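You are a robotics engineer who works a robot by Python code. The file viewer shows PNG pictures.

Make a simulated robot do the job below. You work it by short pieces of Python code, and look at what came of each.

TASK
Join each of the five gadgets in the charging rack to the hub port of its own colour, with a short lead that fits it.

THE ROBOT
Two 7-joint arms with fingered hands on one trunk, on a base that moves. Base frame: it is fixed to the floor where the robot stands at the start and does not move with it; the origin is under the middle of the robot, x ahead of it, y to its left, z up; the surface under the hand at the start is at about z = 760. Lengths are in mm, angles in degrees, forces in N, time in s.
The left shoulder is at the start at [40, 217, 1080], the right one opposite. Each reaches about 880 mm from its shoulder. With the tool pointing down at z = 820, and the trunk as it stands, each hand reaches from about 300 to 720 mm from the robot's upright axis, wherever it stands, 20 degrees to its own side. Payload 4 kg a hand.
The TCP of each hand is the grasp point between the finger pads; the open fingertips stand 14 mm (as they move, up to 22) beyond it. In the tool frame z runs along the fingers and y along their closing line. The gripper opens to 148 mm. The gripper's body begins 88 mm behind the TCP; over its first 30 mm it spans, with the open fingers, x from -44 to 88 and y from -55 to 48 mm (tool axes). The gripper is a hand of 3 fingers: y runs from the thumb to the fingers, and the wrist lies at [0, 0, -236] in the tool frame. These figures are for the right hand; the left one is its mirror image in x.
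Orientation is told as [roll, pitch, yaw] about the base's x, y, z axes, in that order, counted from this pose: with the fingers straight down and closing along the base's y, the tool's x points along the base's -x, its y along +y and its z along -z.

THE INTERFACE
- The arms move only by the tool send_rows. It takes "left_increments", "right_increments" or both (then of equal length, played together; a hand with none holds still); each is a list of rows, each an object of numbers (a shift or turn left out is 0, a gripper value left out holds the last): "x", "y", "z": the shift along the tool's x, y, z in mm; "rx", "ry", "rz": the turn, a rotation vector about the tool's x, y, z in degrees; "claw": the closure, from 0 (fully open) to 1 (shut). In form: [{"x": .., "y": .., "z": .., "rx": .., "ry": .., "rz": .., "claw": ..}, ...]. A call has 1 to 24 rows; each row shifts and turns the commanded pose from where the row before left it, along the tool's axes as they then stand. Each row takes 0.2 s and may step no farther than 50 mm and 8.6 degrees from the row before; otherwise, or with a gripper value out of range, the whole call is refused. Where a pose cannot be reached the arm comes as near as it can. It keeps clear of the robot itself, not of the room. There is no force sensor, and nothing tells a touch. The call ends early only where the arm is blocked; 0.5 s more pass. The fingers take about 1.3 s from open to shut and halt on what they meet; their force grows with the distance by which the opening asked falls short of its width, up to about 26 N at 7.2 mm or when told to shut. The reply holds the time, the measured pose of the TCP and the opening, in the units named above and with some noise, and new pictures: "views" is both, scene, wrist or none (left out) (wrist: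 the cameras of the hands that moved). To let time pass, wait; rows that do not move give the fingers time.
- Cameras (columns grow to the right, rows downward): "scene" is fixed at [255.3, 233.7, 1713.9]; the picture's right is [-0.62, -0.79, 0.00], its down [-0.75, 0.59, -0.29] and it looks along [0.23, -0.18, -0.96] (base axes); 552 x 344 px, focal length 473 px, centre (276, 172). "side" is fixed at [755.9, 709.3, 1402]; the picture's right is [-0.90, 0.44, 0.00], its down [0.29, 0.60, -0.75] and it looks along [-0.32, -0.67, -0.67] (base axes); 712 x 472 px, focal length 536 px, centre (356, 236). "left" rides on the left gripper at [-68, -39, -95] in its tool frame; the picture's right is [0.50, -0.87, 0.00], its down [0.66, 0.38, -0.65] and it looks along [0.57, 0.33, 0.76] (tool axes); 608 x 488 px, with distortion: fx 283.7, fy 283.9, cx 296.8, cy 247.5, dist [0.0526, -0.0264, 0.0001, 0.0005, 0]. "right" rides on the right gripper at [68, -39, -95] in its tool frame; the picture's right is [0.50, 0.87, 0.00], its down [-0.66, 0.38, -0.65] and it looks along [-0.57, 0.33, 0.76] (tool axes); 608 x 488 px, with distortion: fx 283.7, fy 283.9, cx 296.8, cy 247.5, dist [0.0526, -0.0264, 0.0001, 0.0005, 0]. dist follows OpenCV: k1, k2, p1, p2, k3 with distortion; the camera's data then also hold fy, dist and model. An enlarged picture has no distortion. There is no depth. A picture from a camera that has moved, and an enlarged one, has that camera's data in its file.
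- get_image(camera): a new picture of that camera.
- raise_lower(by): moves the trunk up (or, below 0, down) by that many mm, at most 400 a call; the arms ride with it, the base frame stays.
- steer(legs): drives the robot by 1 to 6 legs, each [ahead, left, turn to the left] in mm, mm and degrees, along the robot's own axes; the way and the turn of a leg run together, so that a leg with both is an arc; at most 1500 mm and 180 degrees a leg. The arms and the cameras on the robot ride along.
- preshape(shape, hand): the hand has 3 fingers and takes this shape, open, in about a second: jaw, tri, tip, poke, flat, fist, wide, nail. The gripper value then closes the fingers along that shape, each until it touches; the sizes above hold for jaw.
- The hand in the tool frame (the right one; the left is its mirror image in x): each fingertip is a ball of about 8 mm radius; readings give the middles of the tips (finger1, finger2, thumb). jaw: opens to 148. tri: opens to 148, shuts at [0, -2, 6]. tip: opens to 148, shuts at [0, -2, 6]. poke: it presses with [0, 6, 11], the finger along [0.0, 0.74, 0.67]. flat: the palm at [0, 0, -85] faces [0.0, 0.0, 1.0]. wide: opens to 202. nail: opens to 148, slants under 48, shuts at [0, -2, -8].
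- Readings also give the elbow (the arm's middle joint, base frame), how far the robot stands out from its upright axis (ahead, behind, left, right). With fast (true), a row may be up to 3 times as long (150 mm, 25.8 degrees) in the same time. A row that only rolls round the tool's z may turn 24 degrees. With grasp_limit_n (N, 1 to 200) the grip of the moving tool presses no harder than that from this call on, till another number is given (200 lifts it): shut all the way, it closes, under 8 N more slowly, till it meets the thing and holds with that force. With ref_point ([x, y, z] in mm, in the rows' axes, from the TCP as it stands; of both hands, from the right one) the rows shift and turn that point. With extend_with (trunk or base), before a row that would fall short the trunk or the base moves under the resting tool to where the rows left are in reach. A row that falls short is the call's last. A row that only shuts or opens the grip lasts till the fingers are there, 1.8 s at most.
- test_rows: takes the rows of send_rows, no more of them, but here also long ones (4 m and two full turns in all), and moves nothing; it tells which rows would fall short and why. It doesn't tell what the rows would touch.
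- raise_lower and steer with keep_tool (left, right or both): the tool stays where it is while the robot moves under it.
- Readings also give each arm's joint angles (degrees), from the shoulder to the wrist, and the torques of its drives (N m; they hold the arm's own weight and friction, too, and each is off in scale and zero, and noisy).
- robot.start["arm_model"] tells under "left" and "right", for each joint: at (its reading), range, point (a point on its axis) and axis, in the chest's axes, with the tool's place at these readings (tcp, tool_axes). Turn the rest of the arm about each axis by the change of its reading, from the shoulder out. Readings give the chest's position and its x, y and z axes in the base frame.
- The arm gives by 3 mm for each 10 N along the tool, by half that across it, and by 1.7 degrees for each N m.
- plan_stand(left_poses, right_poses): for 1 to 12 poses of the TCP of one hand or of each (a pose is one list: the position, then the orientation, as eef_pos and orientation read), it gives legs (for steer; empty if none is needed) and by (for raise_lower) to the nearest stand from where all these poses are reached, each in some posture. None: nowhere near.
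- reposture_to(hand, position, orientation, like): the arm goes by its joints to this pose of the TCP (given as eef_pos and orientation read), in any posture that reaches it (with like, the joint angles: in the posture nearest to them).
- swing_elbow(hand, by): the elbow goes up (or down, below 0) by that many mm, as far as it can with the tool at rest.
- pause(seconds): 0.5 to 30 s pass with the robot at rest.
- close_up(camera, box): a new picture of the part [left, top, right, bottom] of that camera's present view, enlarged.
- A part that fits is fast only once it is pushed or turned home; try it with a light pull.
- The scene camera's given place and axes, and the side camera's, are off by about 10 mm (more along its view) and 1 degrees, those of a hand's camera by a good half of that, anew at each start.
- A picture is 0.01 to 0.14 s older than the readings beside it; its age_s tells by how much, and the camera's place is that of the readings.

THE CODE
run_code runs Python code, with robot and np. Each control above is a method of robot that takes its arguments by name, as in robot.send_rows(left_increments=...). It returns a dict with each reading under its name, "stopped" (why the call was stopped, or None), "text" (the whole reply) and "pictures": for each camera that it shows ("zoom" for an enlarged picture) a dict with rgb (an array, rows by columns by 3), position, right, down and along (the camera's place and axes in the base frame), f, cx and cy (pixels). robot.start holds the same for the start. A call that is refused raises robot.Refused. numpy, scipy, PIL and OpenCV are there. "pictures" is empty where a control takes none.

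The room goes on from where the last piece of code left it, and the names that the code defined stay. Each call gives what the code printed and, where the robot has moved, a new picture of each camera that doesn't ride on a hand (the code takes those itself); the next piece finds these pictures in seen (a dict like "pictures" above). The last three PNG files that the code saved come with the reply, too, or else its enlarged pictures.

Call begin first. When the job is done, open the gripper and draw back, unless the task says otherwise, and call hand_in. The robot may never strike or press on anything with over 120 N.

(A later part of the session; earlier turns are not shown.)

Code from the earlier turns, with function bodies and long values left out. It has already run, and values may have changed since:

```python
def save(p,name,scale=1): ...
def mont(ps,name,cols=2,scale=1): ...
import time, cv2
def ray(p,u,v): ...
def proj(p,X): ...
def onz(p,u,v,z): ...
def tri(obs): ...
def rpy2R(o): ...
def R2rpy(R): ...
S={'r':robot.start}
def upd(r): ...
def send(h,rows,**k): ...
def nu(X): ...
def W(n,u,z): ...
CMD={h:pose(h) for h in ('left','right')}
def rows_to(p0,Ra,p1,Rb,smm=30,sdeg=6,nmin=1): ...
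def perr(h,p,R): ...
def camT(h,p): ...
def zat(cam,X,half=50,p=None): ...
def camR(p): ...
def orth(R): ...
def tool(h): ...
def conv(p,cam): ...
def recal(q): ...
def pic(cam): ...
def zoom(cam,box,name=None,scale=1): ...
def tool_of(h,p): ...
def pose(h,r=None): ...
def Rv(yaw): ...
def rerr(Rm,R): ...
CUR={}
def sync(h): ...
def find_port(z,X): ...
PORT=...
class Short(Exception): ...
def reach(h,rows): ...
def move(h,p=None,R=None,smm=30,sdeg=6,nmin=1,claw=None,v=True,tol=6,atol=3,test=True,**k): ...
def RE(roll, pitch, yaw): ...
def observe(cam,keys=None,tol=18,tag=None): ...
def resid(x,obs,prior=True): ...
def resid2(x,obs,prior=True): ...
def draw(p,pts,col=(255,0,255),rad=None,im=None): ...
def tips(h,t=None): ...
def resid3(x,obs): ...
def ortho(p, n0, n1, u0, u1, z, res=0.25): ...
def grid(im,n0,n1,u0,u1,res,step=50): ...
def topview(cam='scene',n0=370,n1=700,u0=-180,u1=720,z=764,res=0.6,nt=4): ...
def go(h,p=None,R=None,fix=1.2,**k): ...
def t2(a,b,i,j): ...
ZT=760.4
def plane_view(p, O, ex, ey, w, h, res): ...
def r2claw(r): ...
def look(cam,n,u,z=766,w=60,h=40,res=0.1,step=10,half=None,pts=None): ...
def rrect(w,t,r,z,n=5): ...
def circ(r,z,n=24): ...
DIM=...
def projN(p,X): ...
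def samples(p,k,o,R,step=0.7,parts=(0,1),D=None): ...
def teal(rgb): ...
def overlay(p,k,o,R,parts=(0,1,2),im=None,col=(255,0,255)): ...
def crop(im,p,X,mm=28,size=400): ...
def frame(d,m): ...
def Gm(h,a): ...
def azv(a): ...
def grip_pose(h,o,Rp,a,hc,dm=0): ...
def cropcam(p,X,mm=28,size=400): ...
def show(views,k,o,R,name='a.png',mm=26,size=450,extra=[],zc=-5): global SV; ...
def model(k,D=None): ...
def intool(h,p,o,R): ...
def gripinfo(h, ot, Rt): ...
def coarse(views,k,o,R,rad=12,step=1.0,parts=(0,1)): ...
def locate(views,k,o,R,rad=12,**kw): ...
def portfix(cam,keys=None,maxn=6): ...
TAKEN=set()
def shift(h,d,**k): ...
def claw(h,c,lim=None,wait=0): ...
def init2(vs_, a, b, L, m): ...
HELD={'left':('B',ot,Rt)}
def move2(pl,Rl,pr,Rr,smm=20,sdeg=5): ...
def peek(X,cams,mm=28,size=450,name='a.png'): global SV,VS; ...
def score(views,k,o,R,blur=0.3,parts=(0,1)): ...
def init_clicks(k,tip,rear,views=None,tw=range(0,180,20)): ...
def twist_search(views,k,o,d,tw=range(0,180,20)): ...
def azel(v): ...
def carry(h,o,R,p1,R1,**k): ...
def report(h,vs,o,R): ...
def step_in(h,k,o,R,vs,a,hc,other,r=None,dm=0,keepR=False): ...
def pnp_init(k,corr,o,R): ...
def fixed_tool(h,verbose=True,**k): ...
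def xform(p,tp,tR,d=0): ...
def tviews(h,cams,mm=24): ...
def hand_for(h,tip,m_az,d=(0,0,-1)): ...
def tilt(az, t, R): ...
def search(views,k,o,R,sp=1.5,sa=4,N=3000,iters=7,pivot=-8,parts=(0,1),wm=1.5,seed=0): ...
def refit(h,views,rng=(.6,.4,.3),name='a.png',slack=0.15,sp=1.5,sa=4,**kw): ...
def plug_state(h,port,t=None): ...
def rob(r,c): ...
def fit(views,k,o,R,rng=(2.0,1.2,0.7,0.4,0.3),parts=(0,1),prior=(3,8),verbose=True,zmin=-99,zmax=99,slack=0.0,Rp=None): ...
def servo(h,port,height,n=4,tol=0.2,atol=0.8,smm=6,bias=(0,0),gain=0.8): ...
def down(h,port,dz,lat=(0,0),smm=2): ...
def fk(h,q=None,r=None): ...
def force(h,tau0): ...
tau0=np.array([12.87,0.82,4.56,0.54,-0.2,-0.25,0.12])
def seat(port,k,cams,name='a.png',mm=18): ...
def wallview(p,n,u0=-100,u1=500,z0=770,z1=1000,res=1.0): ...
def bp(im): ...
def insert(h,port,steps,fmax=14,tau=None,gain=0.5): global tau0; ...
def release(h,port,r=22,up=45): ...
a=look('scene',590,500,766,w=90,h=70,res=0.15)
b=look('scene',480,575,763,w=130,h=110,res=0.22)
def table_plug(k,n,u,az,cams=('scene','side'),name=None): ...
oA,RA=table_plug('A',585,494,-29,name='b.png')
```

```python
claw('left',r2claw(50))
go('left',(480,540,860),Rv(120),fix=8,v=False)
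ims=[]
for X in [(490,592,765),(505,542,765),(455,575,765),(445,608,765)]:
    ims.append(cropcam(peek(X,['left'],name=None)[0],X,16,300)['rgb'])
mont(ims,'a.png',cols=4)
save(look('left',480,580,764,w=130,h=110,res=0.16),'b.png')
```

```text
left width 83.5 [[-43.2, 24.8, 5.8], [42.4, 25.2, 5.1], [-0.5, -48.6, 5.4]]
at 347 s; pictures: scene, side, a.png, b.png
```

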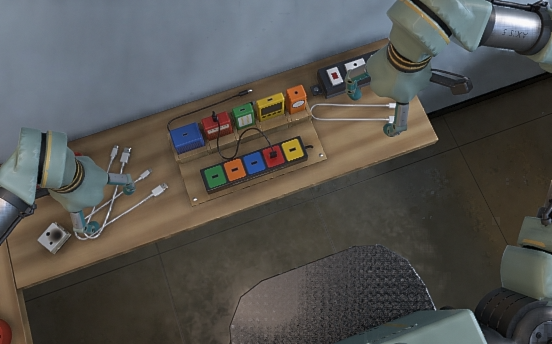

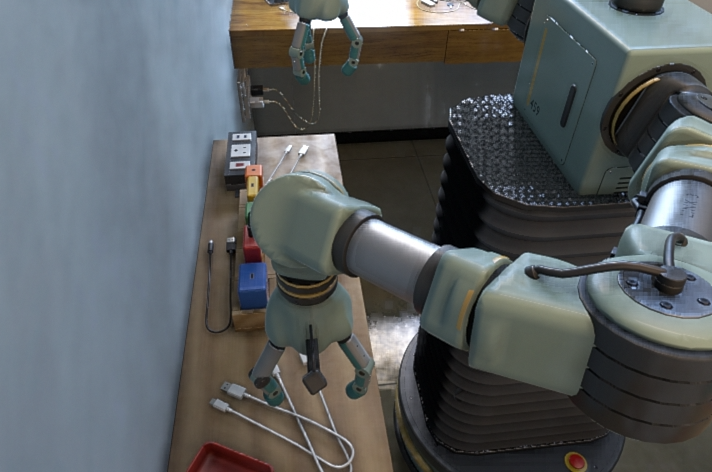

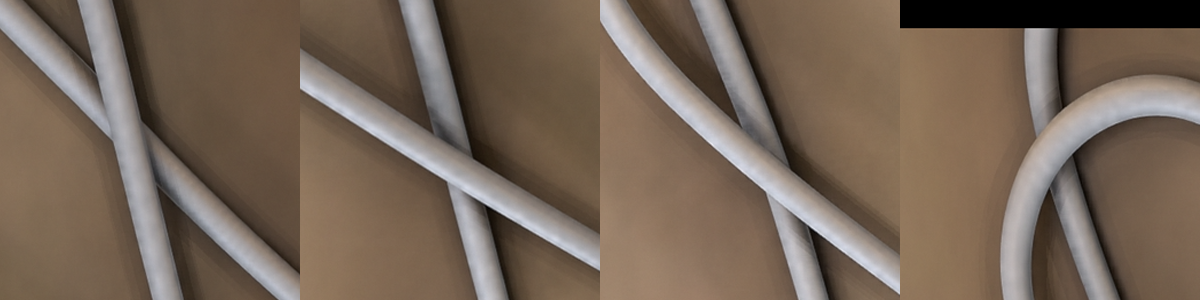

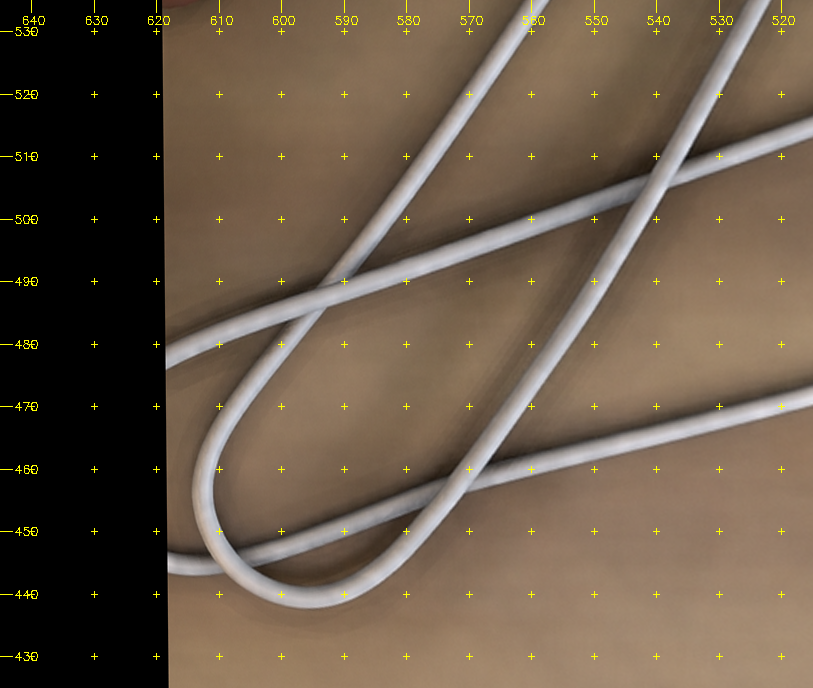

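```python
def flat_down(h,p,R,r):
    claw(h,r2claw(r))
    go(h,[p[0],p[1],815],R,fix=3,v=False); go(h,[p[0],p[1],787],R,fix=1.0,smm=10)
cA=oA-RA[:,2]*10; ax=azv(-30.2); lat=azv(59.8)
pT=cA+ax*6+lat*2.0
go('left',(540,510,860),Rv(209.8),fix=8,v=False,sdeg=8)
flat_down('left',pT,Rv(209.8),22)
vs=peek(oA,['left'],name=None,mm=40)
o,R=fit(vs,'A',oA,RA,rng=(2,1.5,1,.6,.4),prior=(2,2)); tp,tR=tool_of('left',vs[0]); d=tp-(o-R[:,2]*10); print('tcp rel. body centre: along',d@ax,'lat',d@lat,'up',d[2])
show(vs,'A',o,R,mm=40,size=500,extra=[cv2.resize(zat('side',oA,half=70)['rgb'][:,120:592],(500,500))])
```

```text
left width 27.5 [[-17.5, 10.0, 5.2], [17.0, 9.7, 4.7], [-0.7, -20.0, 4.2]]
left at [589.8  495.46 787.37] err [0.24 1.01 0.37] [-0.09  0.24  0.04] j [88.1, 37.0, -96.7, 74.3, -119.5, 98.5, 127.1]
fit n [171] inl [0.73] sd [0.43 0.06 0.62 1.16 0.84 0.34] moved [-0.38 -0.53  0.42] [1.25 1.28 0.41] 
tcp rel. body centre: along 5.754586353867292 lat 3.715363227457619 up 22.41800712308566
at 355 s; pictures: scene, side, a.png
```

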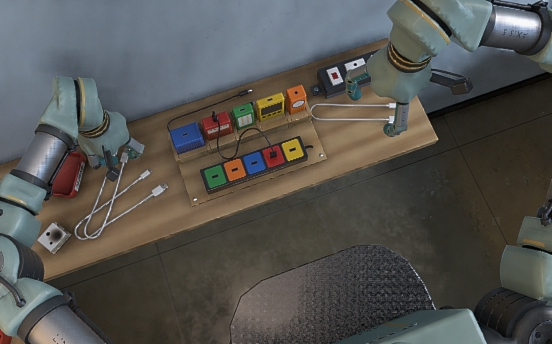

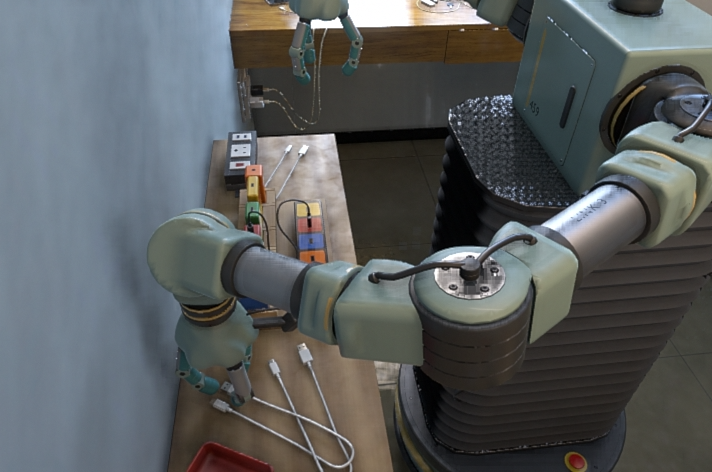

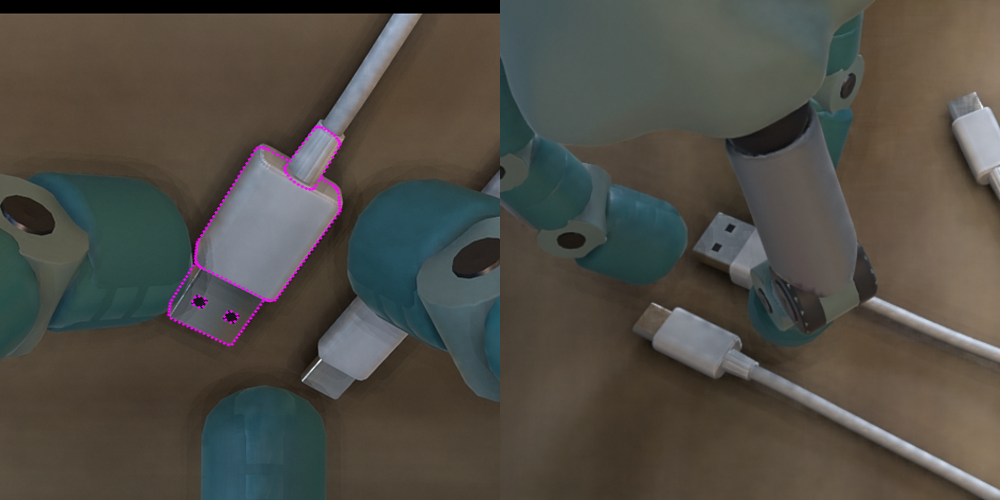

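```python
sync('left'); p=CMD['left'][0]-lat*0.7; tau0=None
for z in (780,777,775,774):
    move('left',(p[0],p[1],z),smm=4,v=False)
    if tau0 is None: tau0=np.array(S['r']['left_joint torques'])
    print(CUR['left'][0],force('left',tau0))
claw('left',1.0,5,wait=2)
a=zat('left',CUR['left'][0],half=100); b=zat('side',oA,half=60)
move('left',CMD['left'][0]+[-3,2,22],smm=5); upd(robot.pause(seconds=1)); print(S['r']['left_gripper_width'],S['r']['left_fingertips'])
c=zat('left',CUR['left'][0],half=100); d=zat('side',oA+[0,0,15],half=60)
mont([a,b,c,d],'a.png',scale=0.8)
```

```text
[589.55 495.29 779.93] [-0. -0. -0.]
[589.31 496.78 778.04] [-0.1   0.54 -0.17]
[588.97 496.96 775.32] [ 0.06 -0.04  0.13]
[588.94 496.95 775.27] [0.4  0.41 1.57]
left width 15.6 [[-17.6, 10.6, 6.2], [9.2, 4.8, 6.8], [-0.4, -18.8, 5.9]]
left at [587.17 497.97 795.61] err [ 0.73  1.11 -0.39] [ 0.   -0.25  0.03] j [89.0, 37.9, -96.6, 75.9, -119.6, 99.3, 127.5]
15.1 [[-15.0, 7.4, 4.4], [8.6, 1.2, 5.2], [-0.2, -12.5, 4.3]]
at 362 s; pictures: scene, side, a.png
```

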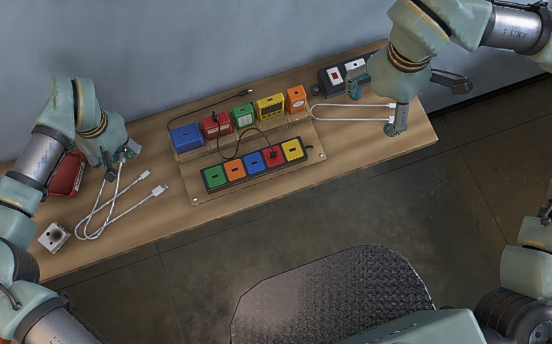

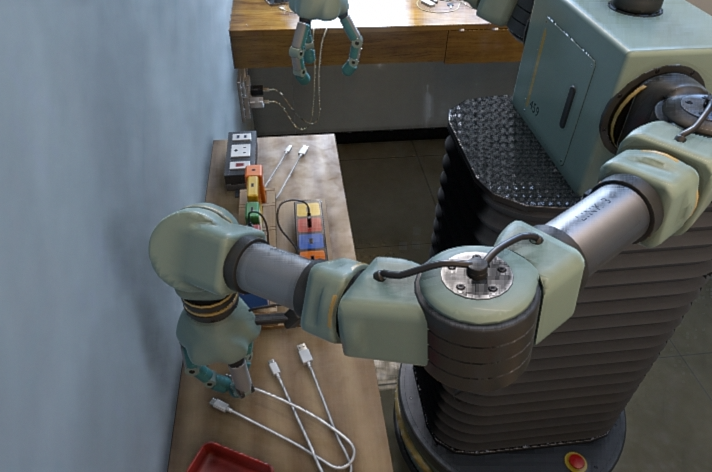

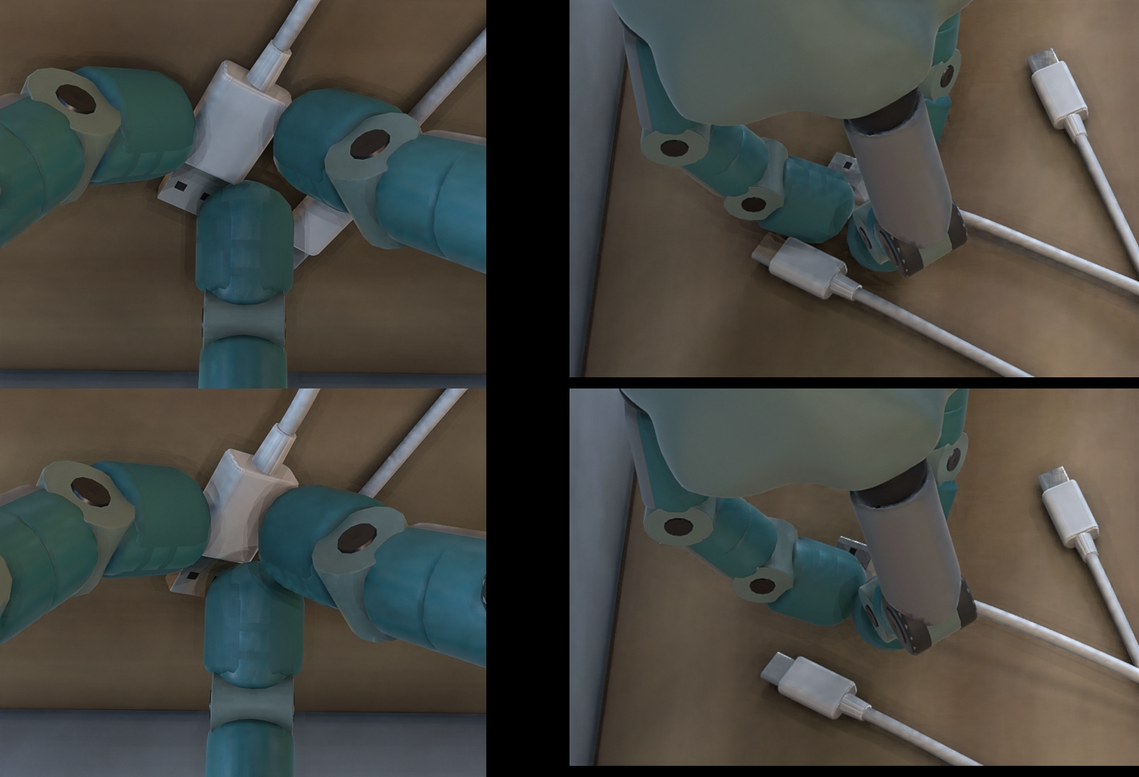

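```python
def st(h): print(h,S['r'][h+'_gripper_width'],S['r'][h+'_fingertips'])
RL=Rv(209.8)
move('left',(560,515,880),tilt(-30,15,RL),smm=10,sdeg=3,tol=10); st('left')
a=zat('scene',(490,560,770),half=75)
move('left',(520,550,980),tilt(-30,25,RL),smm=10,sdeg=3,tol=10); st('left')
b=zat('scene',(490,560,770),half=75); c=zat('side',(500,560,800),half=150); d=pic('left')
mont([a,b,c,d],'a.png',scale=0.85)
```

```text
left at [559.87 516.91 880.59] err [-0.13  1.91  0.59] [-0.26 -0.22  0.11] j [92.6, 53.5, -87.9, 97.5, -120.2, 94.4, 135.9]
left 15.1 [[-15.0, 7.4, 4.4], [8.6, 1.2, 5.2], [-0.2, -12.5, 4.3]]
left at [519.65 552.86 980.01] err [-0.35  2.86  0.01] [-0.28 -0.28 -0.12] j [101.0, 65.7, -82.5, 107.5, -115.2, 96.4, 133.6]
left 15.1 [[-15.0, 7.4, 4.4], [8.6, 1.2, 5.2], [-0.2, -12.5, 4.3]]
at 367 s; pictures: scene, side, a.png
```

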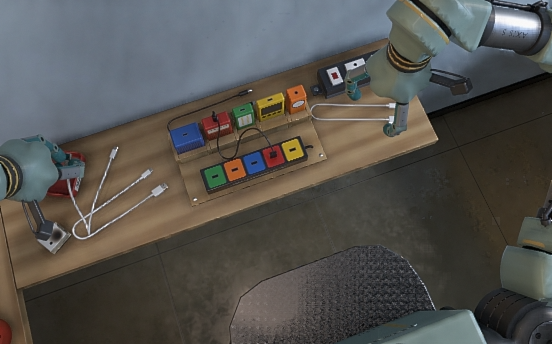

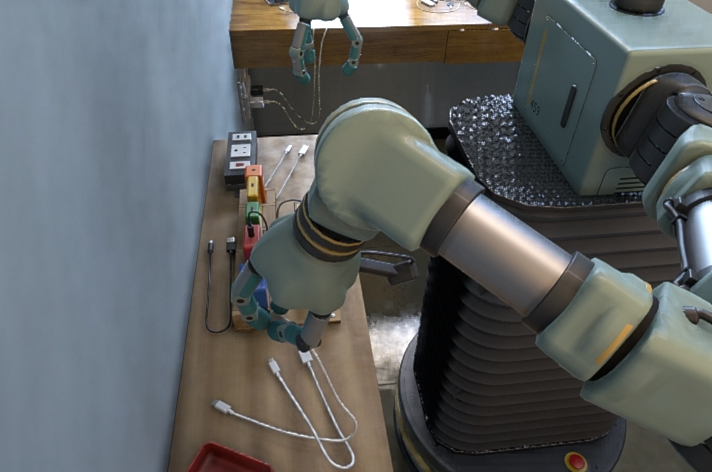

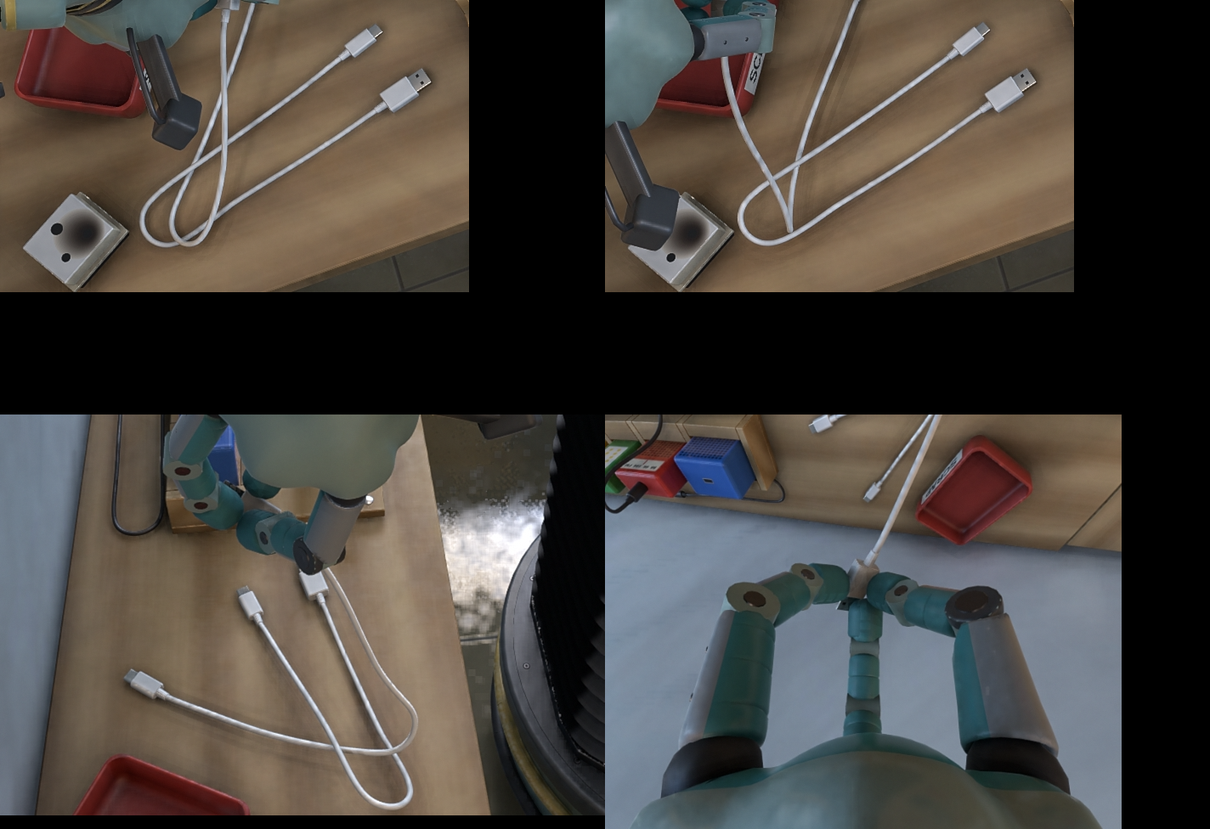

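```python
ims=[]
for p in [(485,580,1040),(470,590,1100)]:
    move('left',p,tilt(-30,25,RL),smm=8,sdeg=3,tol=10,v=False); st('left')
    ims+=[zat('scene',(490,560,790),half=80),zat('side',(500,560,800),half=150)]
mont(ims,'a.png',scale=0.85)
```

```text
left 15.2 [[-15.3, 8.0, 5.3], [8.6, 1.2, 5.2], [0.0, -12.6, 5.0]]
left 14.7 [[-15.5, 7.2, 5.2], [6.4, 1.1, 5.3], [0.0, -12.6, 5.0]]
at 373 s; pictures: scene, side, a.png
```

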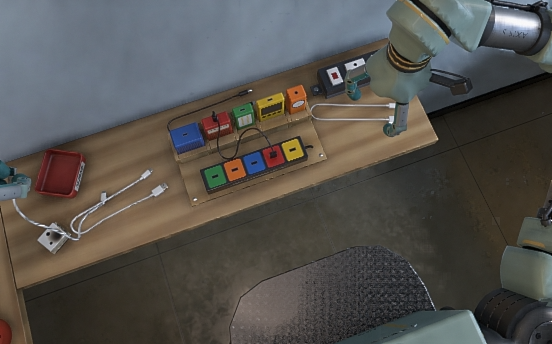

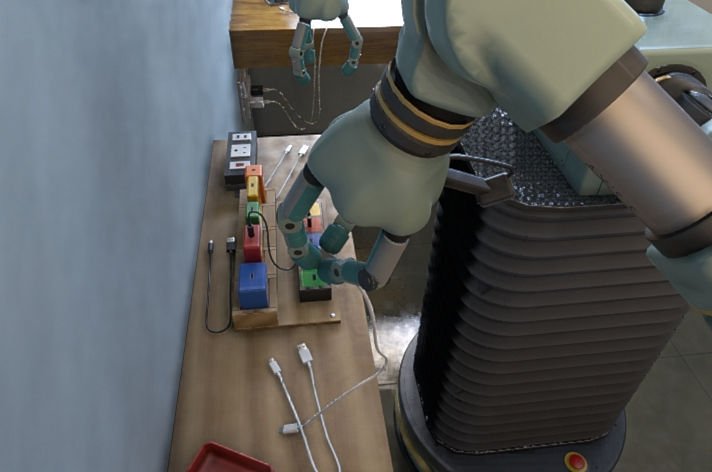

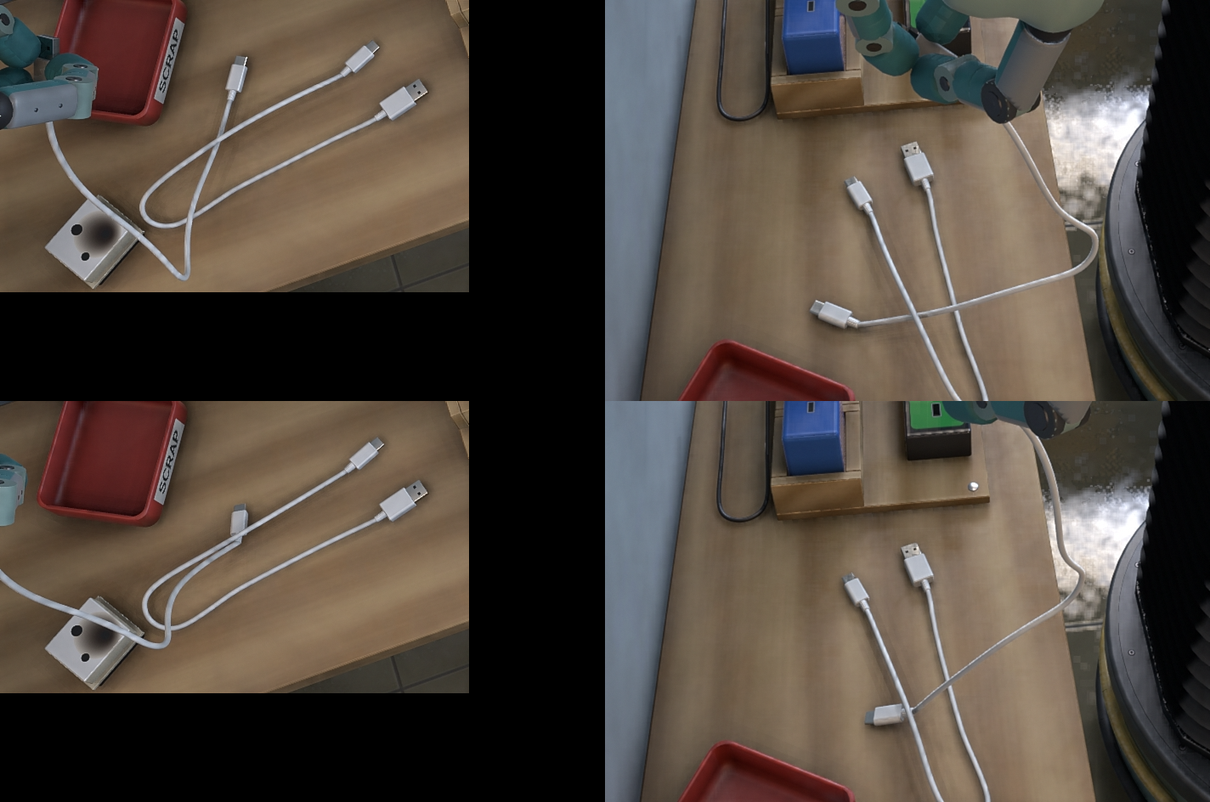

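```python
ims=[]
for p in [(475,585,1135),(485,575,1175)]:
    move('left',p,tilt(-30,25,RL),smm=6,sdeg=3,tol=10,v=False); st('left')
    ims+=[zat('scene',(490,560,790),half=70),zat('side',(490,560,800),half=110)]
mont(ims,'a.png',scale=0.85)
```

```text
left 14.7 [[-15.5, 7.2, 5.2], [6.4, 1.1, 5.3], [0.0, -12.6, 5.0]]
left 14.7 [[-15.5, 7.2, 5.2], [6.4, 1.1, 5.3], [0.0, -12.6, 5.0]]
at 378 s; pictures: scene, side, a.png
```

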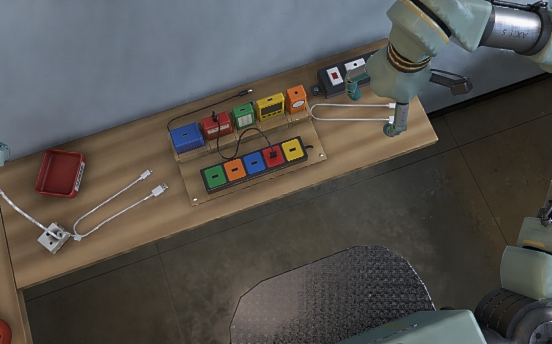

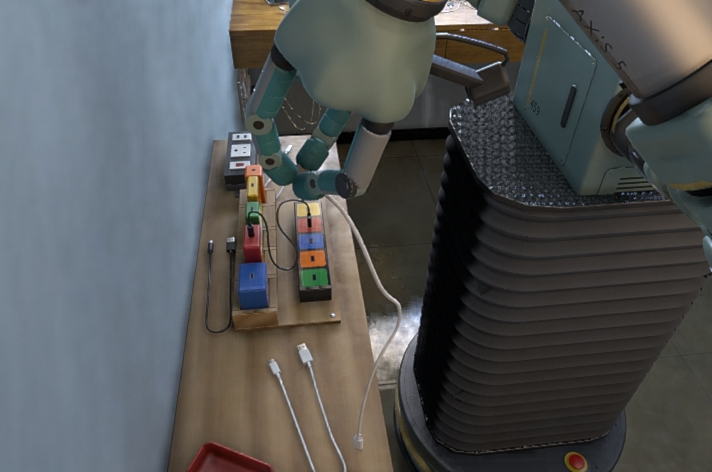

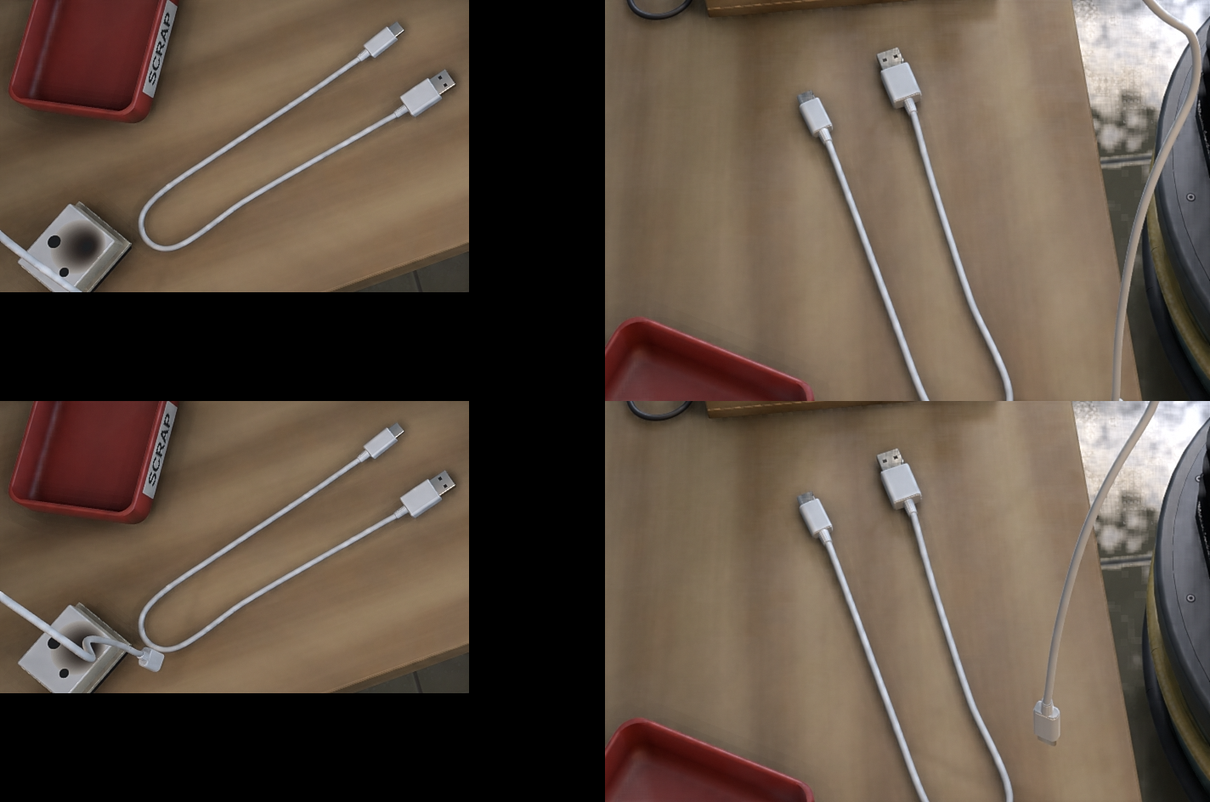

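```python
go('left',(520,480,1290),tilt(-30,35,RL),smm=12,sdeg=3,fix=8,v=False)
go('left',(520,350,1315),tilt(-45,40,Rv(195)),smm=10,sdeg=3,fix=8); st('left')
claw('right',r2claw(38))
upd(robot.pause(seconds=6))
a=zat('side',(490,370,950),half=90); b=zat('scene',(490,370,950),half=60)
mont([a,b],'a.png')
```

```text
left at [ 519.19  348.62 1314.73] err [-0.81 -1.38 -0.27] [ 0.21 -0.09  0.29] j [128.7, 30.9, -69.9, 73.2, -110.8, 117.3, 121.8]
left 14.4 [[-13.8, 5.2, 5.1], [6.5, 2.1, 5.0], [-0.1, -10.5, 2.4]]
right width 59.6 [[32.3, 19.3, 6.2], [-31.9, 17.7, 6.1], [-0.1, -37.8, 6.2]]
at 396 s; pictures: scene, side, a.png
```

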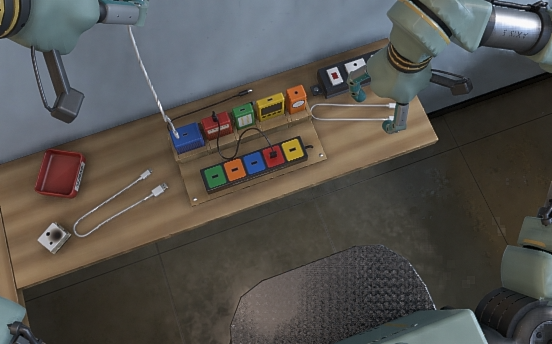

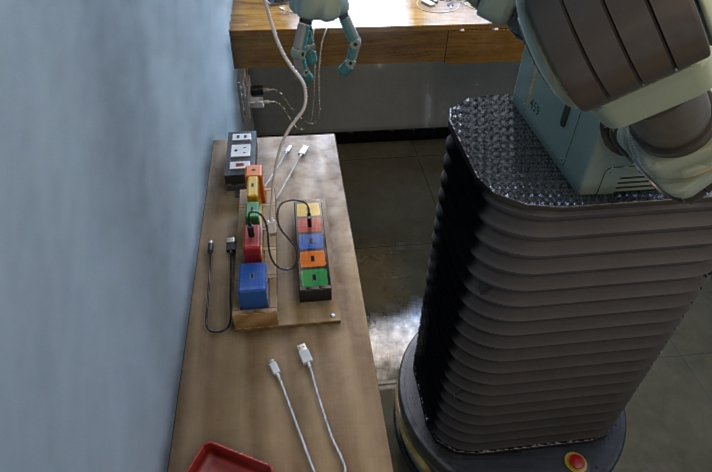

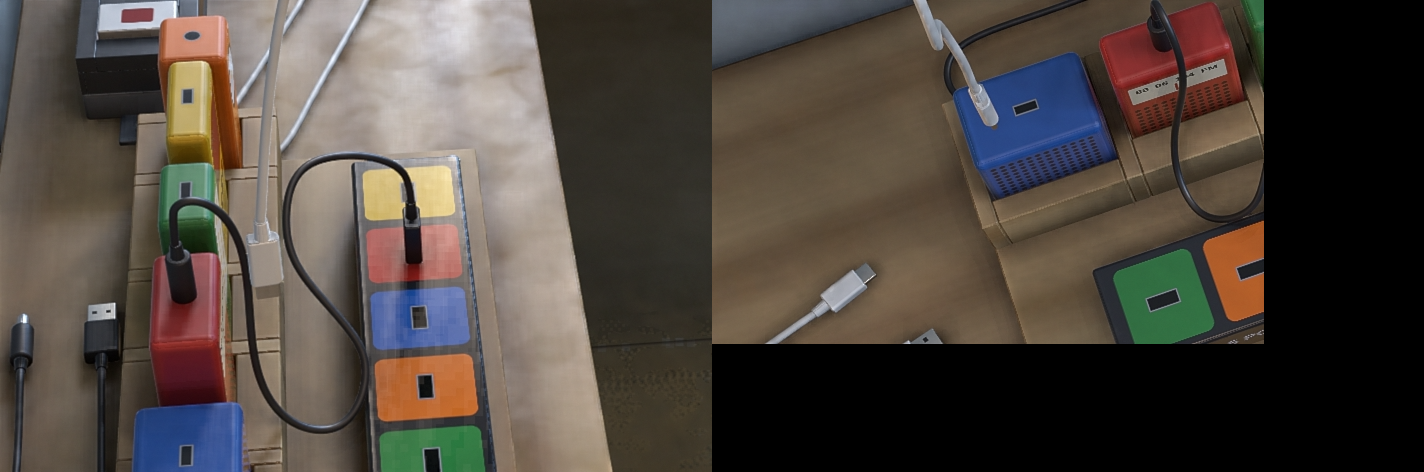

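```python
X,e=tri([(a,265,262),(b,987-712,112)]); print(X,e)
def hang_fit(k,X,cams=('side','scene'),d=(0,0,-1),tws=range(0,180,30),sp=2.5,sa=8,name='a.png'):
    """X: about the middle of the body"""
    vs=peek(X,list(cams),name=None); best=[]
    for t in (tws if k!='B' else [0]):
        R=frame(d,azv(t)); o=np.array(X)+R[:,2]*DIM[k]['bl']/2
        import io,contextlib
        with contextlib.redirect_stdout(io.StringIO()):
            o,R=search(vs,k,o,R,sp,sa,N=1200,iters=5); o,R=fit(vs,k,o,R,rng=(1,.6,.4),slack=0.6)
        best.append((score(vs,k,o,R,0.15),t,o,R))
    best.sort(key=lambda b:-b[0]); print([(round(float(b[0]),1),b[1]) for b in best])
    o,R=fit(vs,k,best[0][2],best[0][3],rng=(.6,.4,.3),slack=0.6); print('o',o,'d',azel(R[:,2]),'m',azel(R[:,1]),'w',azel(R[:,0]))
    if name: show(vs,k,o,R,name=name,size=350,mm=22)
    return o,R
o,R=hang_fit('C',X)
```

```text
[520.22 363.89 935.56] [1.06, 1.06]
[(10.5, 90), (10.4, 60), (10.3, 120), (9.2, 150), (6.3, 30), (5.0, 0)]
fit n [88, 95] inl [0.86, 0.98] sd [0.06 0.53 0.48 0.44 0.36 0.96] moved [-0.  0. -0.] [-0.06 -0.02  0.06] ('off', [[0.2, -0.1, 0.1]])
o [521.19 364.55 929.01] d [102.3 -89.3] m [96.2  0.7] w [-173.8    0.1]
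at 398 s; pictures: a.png
```

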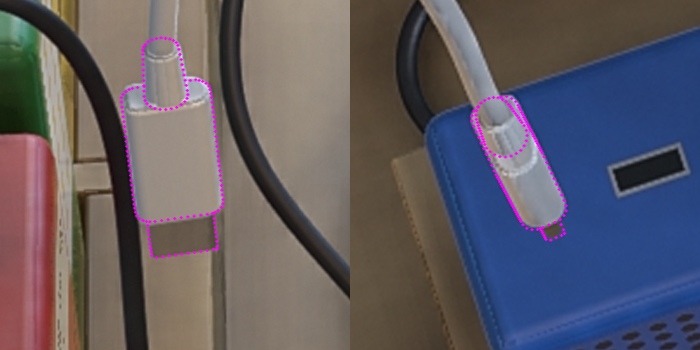

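```python
p0,Ra=tool('left')
go('left',(500,360,1318),tilt(-85,35,Rv(135)),smm=10,sdeg=4,fix=8,v=False); st('left')
go('left',(480,370,1322),tilt(-115,30,Rv(80)),smm=10,sdeg=4,fix=8); st('left')
upd(robot.pause(seconds=6))
a=zat('side',(490,370,980),half=110); b=zat('scene',(490,370,950),half=60)
mont([a,b],'a.png')
```

```text
left 14.4 [[-13.6, 6.3, 3.1], [6.5, 2.1, 5.0], [-0.1, -10.5, 2.4]]
Traceback (most recent call last):
  File "code71", line 4, in <module>
    go('left',(480,370,1322),tilt(-115,30,Rv(80)),smm=10,sdeg=4,fix=8); st('left')
    ~~^^^^^^^^^^^^^^^^^^^^^^^^^^^^^^^^^^^^^^^^^^^^^^^^^^^^^^^^^^^^^^^^
  File "code16", line 5, in go
    sync(h); move(h,p,R,v=False,tol=12,**k)
             ~~~~^^^^^^^^^^^^^^^^^^^^^^^^^^
  File "code11", line 11, in move
    if not ok: raise Short('not moved: '+t)
               ^^^^^^^^^^^^^^^^^^^^^^^^^^^^
Short: not moved: left hand would fall short: row 8, 10 (row 8: joint 6 at its end (1 is at the shoulder); short by 2.0 mm and 4.0 degrees; the last pose is in reach with the trunk moved by 100.0 mm; with extend_with the robot looks for a place from which the rows are in reach)
at 405 s; pictures: scene, side
```

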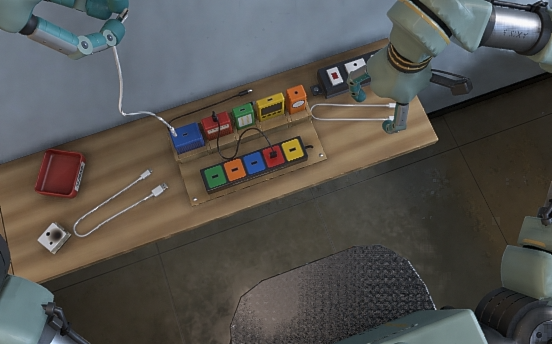

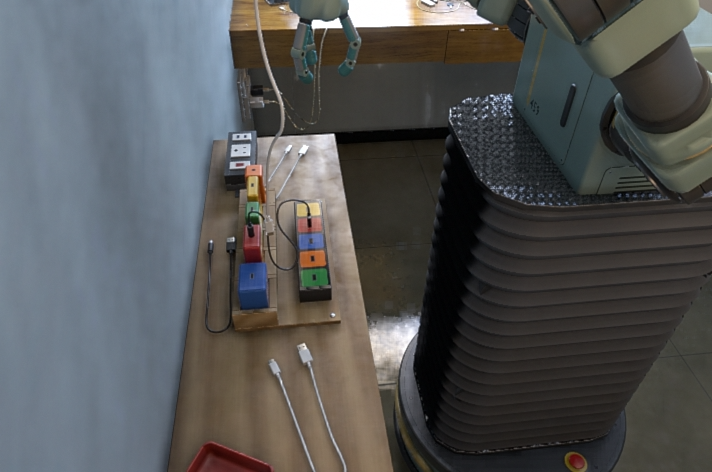

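```python
go('left',(490,370,1322),tilt(-92,40,Rv(85)),smm=10,sdeg=4,fix=8); st('left')
upd(robot.pause(seconds=6))
a=zat('side',(490,370,980),half=110); b=zat('scene',(490,370,950),half=60)
mont([a,b],'a.png')
```

```text
left at [ 490.12  370.41 1320.95] err [ 0.12  0.41 -1.05] [ 0.22 -0.26 -0.05] j [132.3, 25.5, -86.1, 42.3, -94.1, 142.7, -16.5]
left 14.4 [[-13.6, 6.3, 3.1], [6.5, 2.1, 5.0], [-0.1, -10.5, 2.4]]
at 419 s; pictures: scene, side, a.png
```

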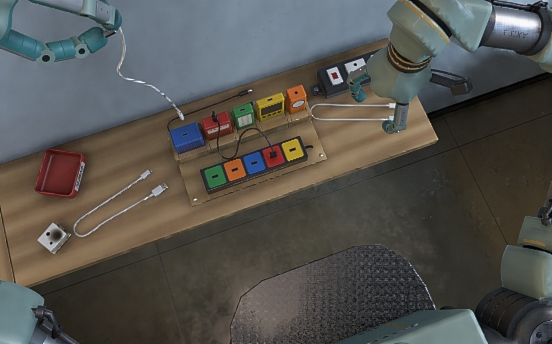

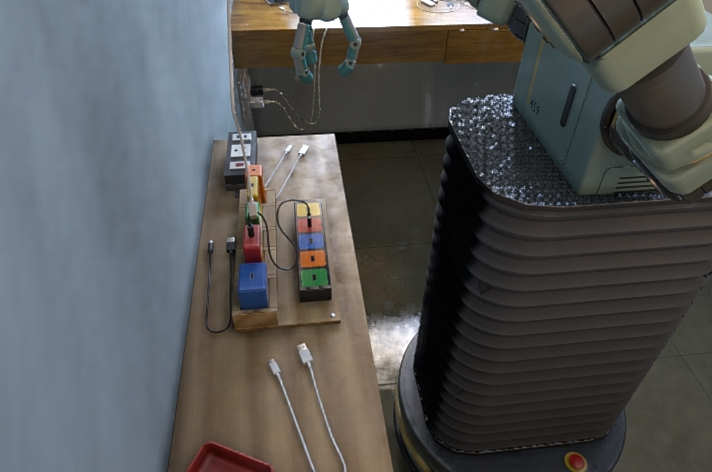

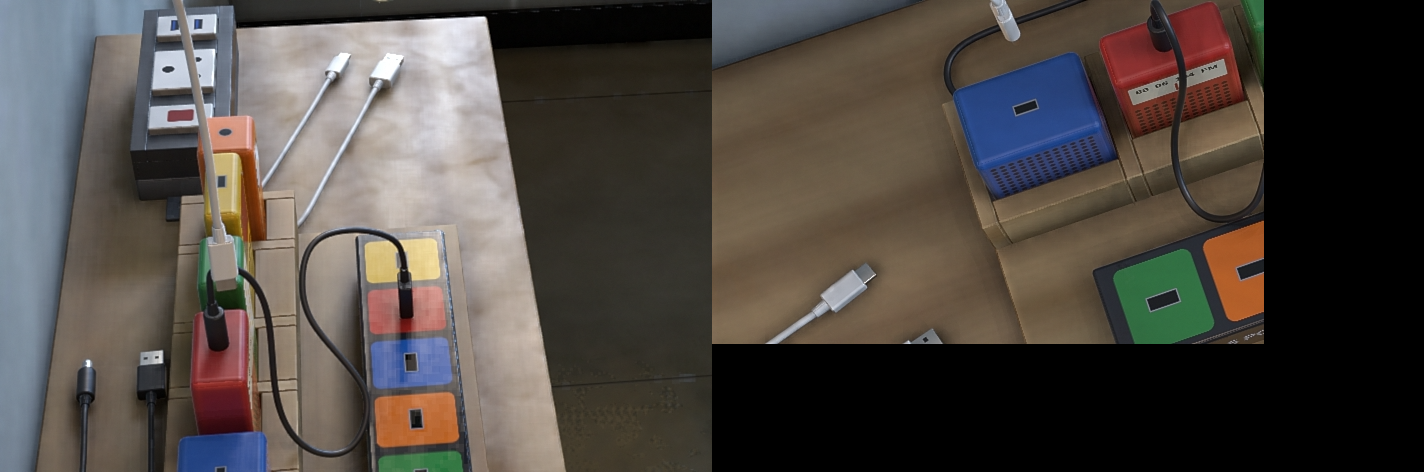

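```python
X,e=tri([(a,224,260),(b,1007-712,26)]); print(X,e)
o,R=hang_fit('C',X)
a=zoom('side',[170,0,330,240]); b=zoom('scene',[90,10,240,140]); mont([a,b],'b.png')
```

```text
[543.53 345.42 952.61] [0.72, 0.72]
[(9.2, 90), (9.2, 150), (9.2, 120), (8.9, 60), (7.1, 30), (3.4, 0)]
fit n [90, 90] inl [0.7, 0.93] sd [0.08 0.55 0.47 0.44 0.41 0.95] moved [-0.    0.02  0.  ] [-0.01 -0.    0.01] ('off', [[0.1, -0.0, 0.1]])
o [544.74 345.49 945.24] d [ 85.3 -89.4] m [97.8  0.6] w [-172.2   -0.1]
at 423 s; pictures: a.png, b.png
```

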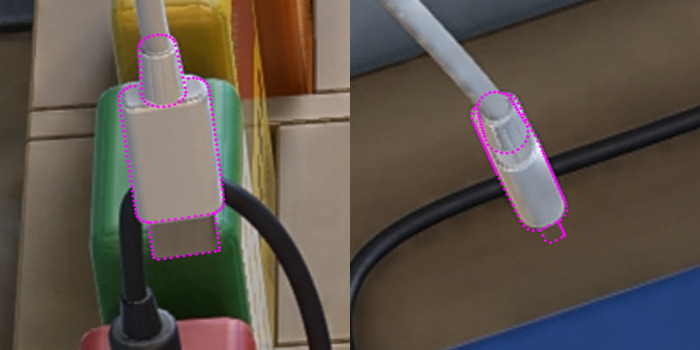

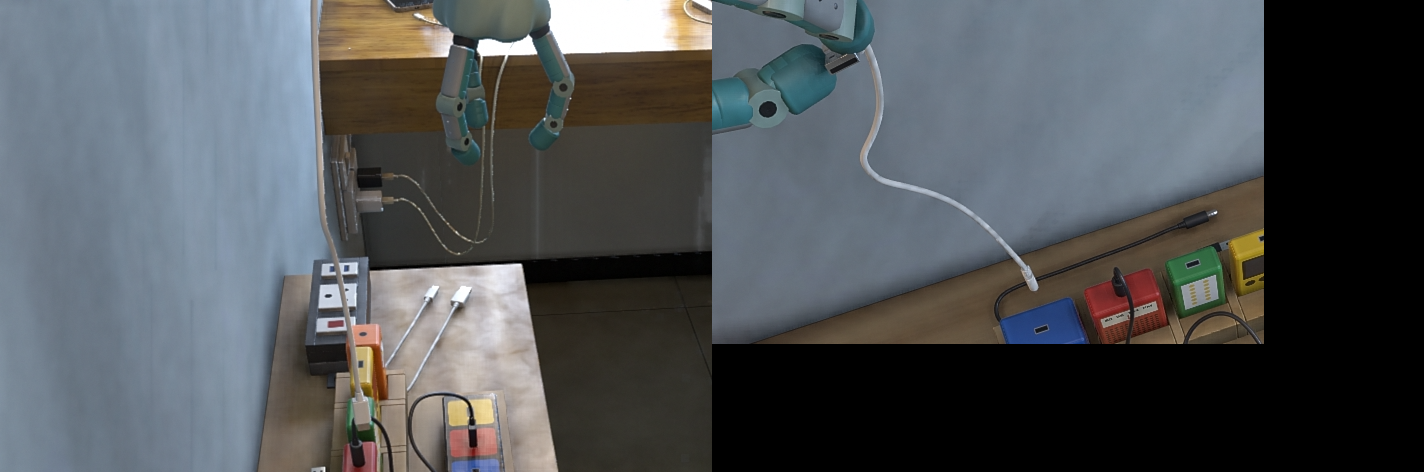

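```python
sync('left'); p0=CMD['left'][0]; move('left',p0+[-20,0,12],smm=4); o=o+CUR['left'][0]-p0
def dangle_pose(o,R,yaw,lean,a,hc,off=0):
    Rt=tilt(lean+180,a,Rv(yaw)); c=o-R[:,2]*hc+azv(lean)*off
    return c-Rt[:,2]*6,Rt
GP=dict(yaw=-22,lean=248,a=21,hc=13)
pg,Rg=dangle_pose(o,R,**GP)
go('right',(470,160,1020),tilt(68,15,Rv(-10)),fix=8,v=False)
go('right',pg+azv(248)*55,Rg,smm=15)
upd(robot.pause(seconds=2))
vs=peek(o,['right','side'],name=None)
o,R=locate(vs,'C',o,R,rad=6,slack=0.7); report('right',vs,o,R); show(vs,'C',o,R,size=400)
```

```text
left at [ 467.37  370.56 1334.54] err [-2.79  0.25  1.58] [-0.08  0.04 -0.  ] j [133.8, 27.1, -84.4, 46.2, -93.2, 142.3, -12.3]
right at [499.96 292.4  978.12] err [-0.56 -0.22  0.7 ] [ 0.1  -0.36  0.15] j [88.0, 11.0, -64.3, 95.0, -134.9, 116.4, 154.8]
coarse [ 3. -2. -1.] 7.1
fit n [98, 93] inl [0.79, 0.81] sd [0.43 0.34 0.38 0.42 0.37 0.89] moved [0.37 0.41 0.77] [-0.4  -0.27  3.94] ('off', [[-0.4, 0.2, -0.4]])
o [525.31 344.16 958.59] d [ 37.8 -89.6] m [101.8   0.2] | tool [-3.99 46.7  39.01] rot [20.49 -4.72 26.07] | tips mid [ 34.21 -43.99 -13.98]
at 437 s; pictures: scene, side, a.png
```

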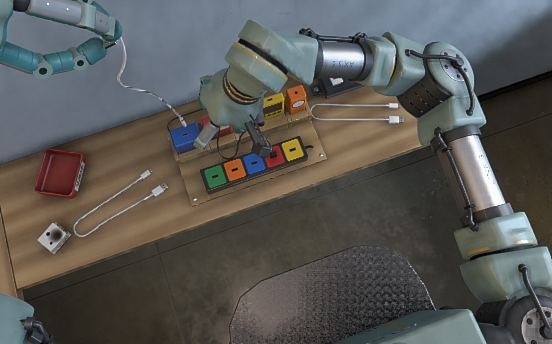

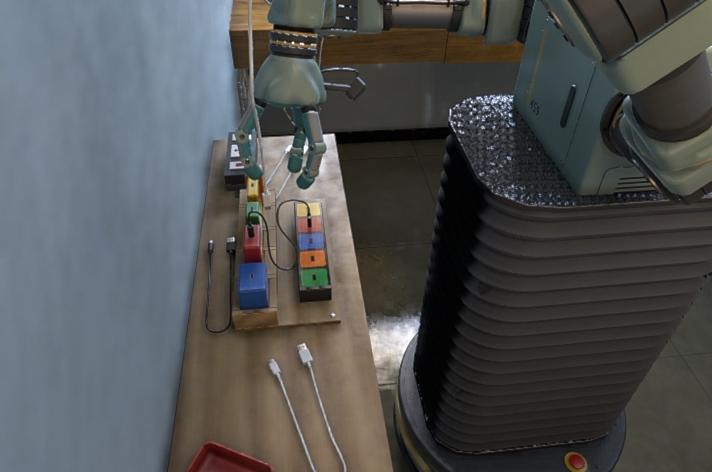

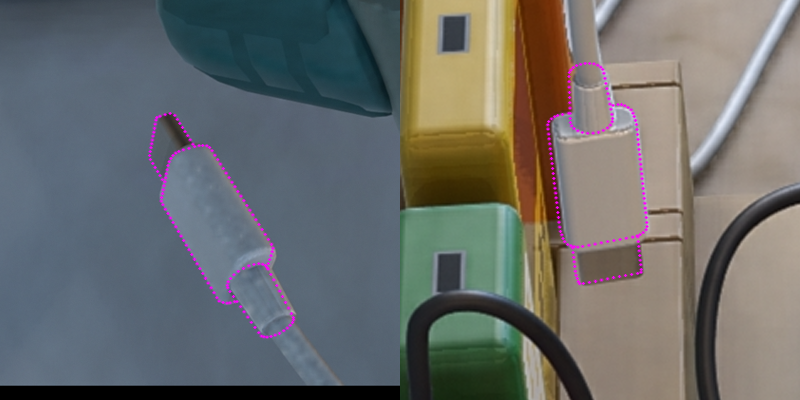

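```python
def step_d(h,k,o,R,vs,GP,other,r=None,rad=8):
    pg,Rg=dangle_pose(o,R,**GP); CMD[h]=tool_of(h,vs[0])
    move(h,pg,Rg,smm=6,sdeg=2,v=False)
    if r: send(h,[{'claw':r2claw(r)}])
    upd(robot.pause(seconds=1.5))
    vs=peek(o,[h]+other,name=None,mm=30)
    o,R=locate(vs,k,o,R,rad=rad,slack=0.7); report(h,vs,o,R); show(vs,k,o,R,size=400)
    tp,tR=tool_of(h,vs[0]); d=tp+tR[:,2]*6-(o-R[:,2]*GP['hc']); print('hand centre - goal: lean',d@azv(GP['lean']),'side',d@azv(GP['lean']+90),'up',d[2])
    return o,R,vs
GP=dict(yaw=-18,lean=252,a=21,hc=13)
o,R,vs=step_d('right','C',o,R,vs,GP,['side'],r=22)
```

```text
coarse [ 2. -7. -2.] 4.3
fit n [30, 51] inl [0.67, 0.57] sd [0.52 0.21 0.59 0.66 0.59 2.07] moved [0.78 0.25 1.81] [-1.51 -5.95 -2.66] ('off', [[0.2, -0.1, 0.1]])
o [528.09 337.41 958.4 ] d [-13.  -83.6] m [99.  -2.4] | tool [-3.93 -9.76 15.55] rot [ 17.9  -12.11  31.07] | tips mid [ -0.38   6.24 -12.64]
hand centre - goal: lean -5.843348329137899 side -2.420818508562263 up -0.5017958016335342
at 446 s; pictures: scene, side, a.png
```

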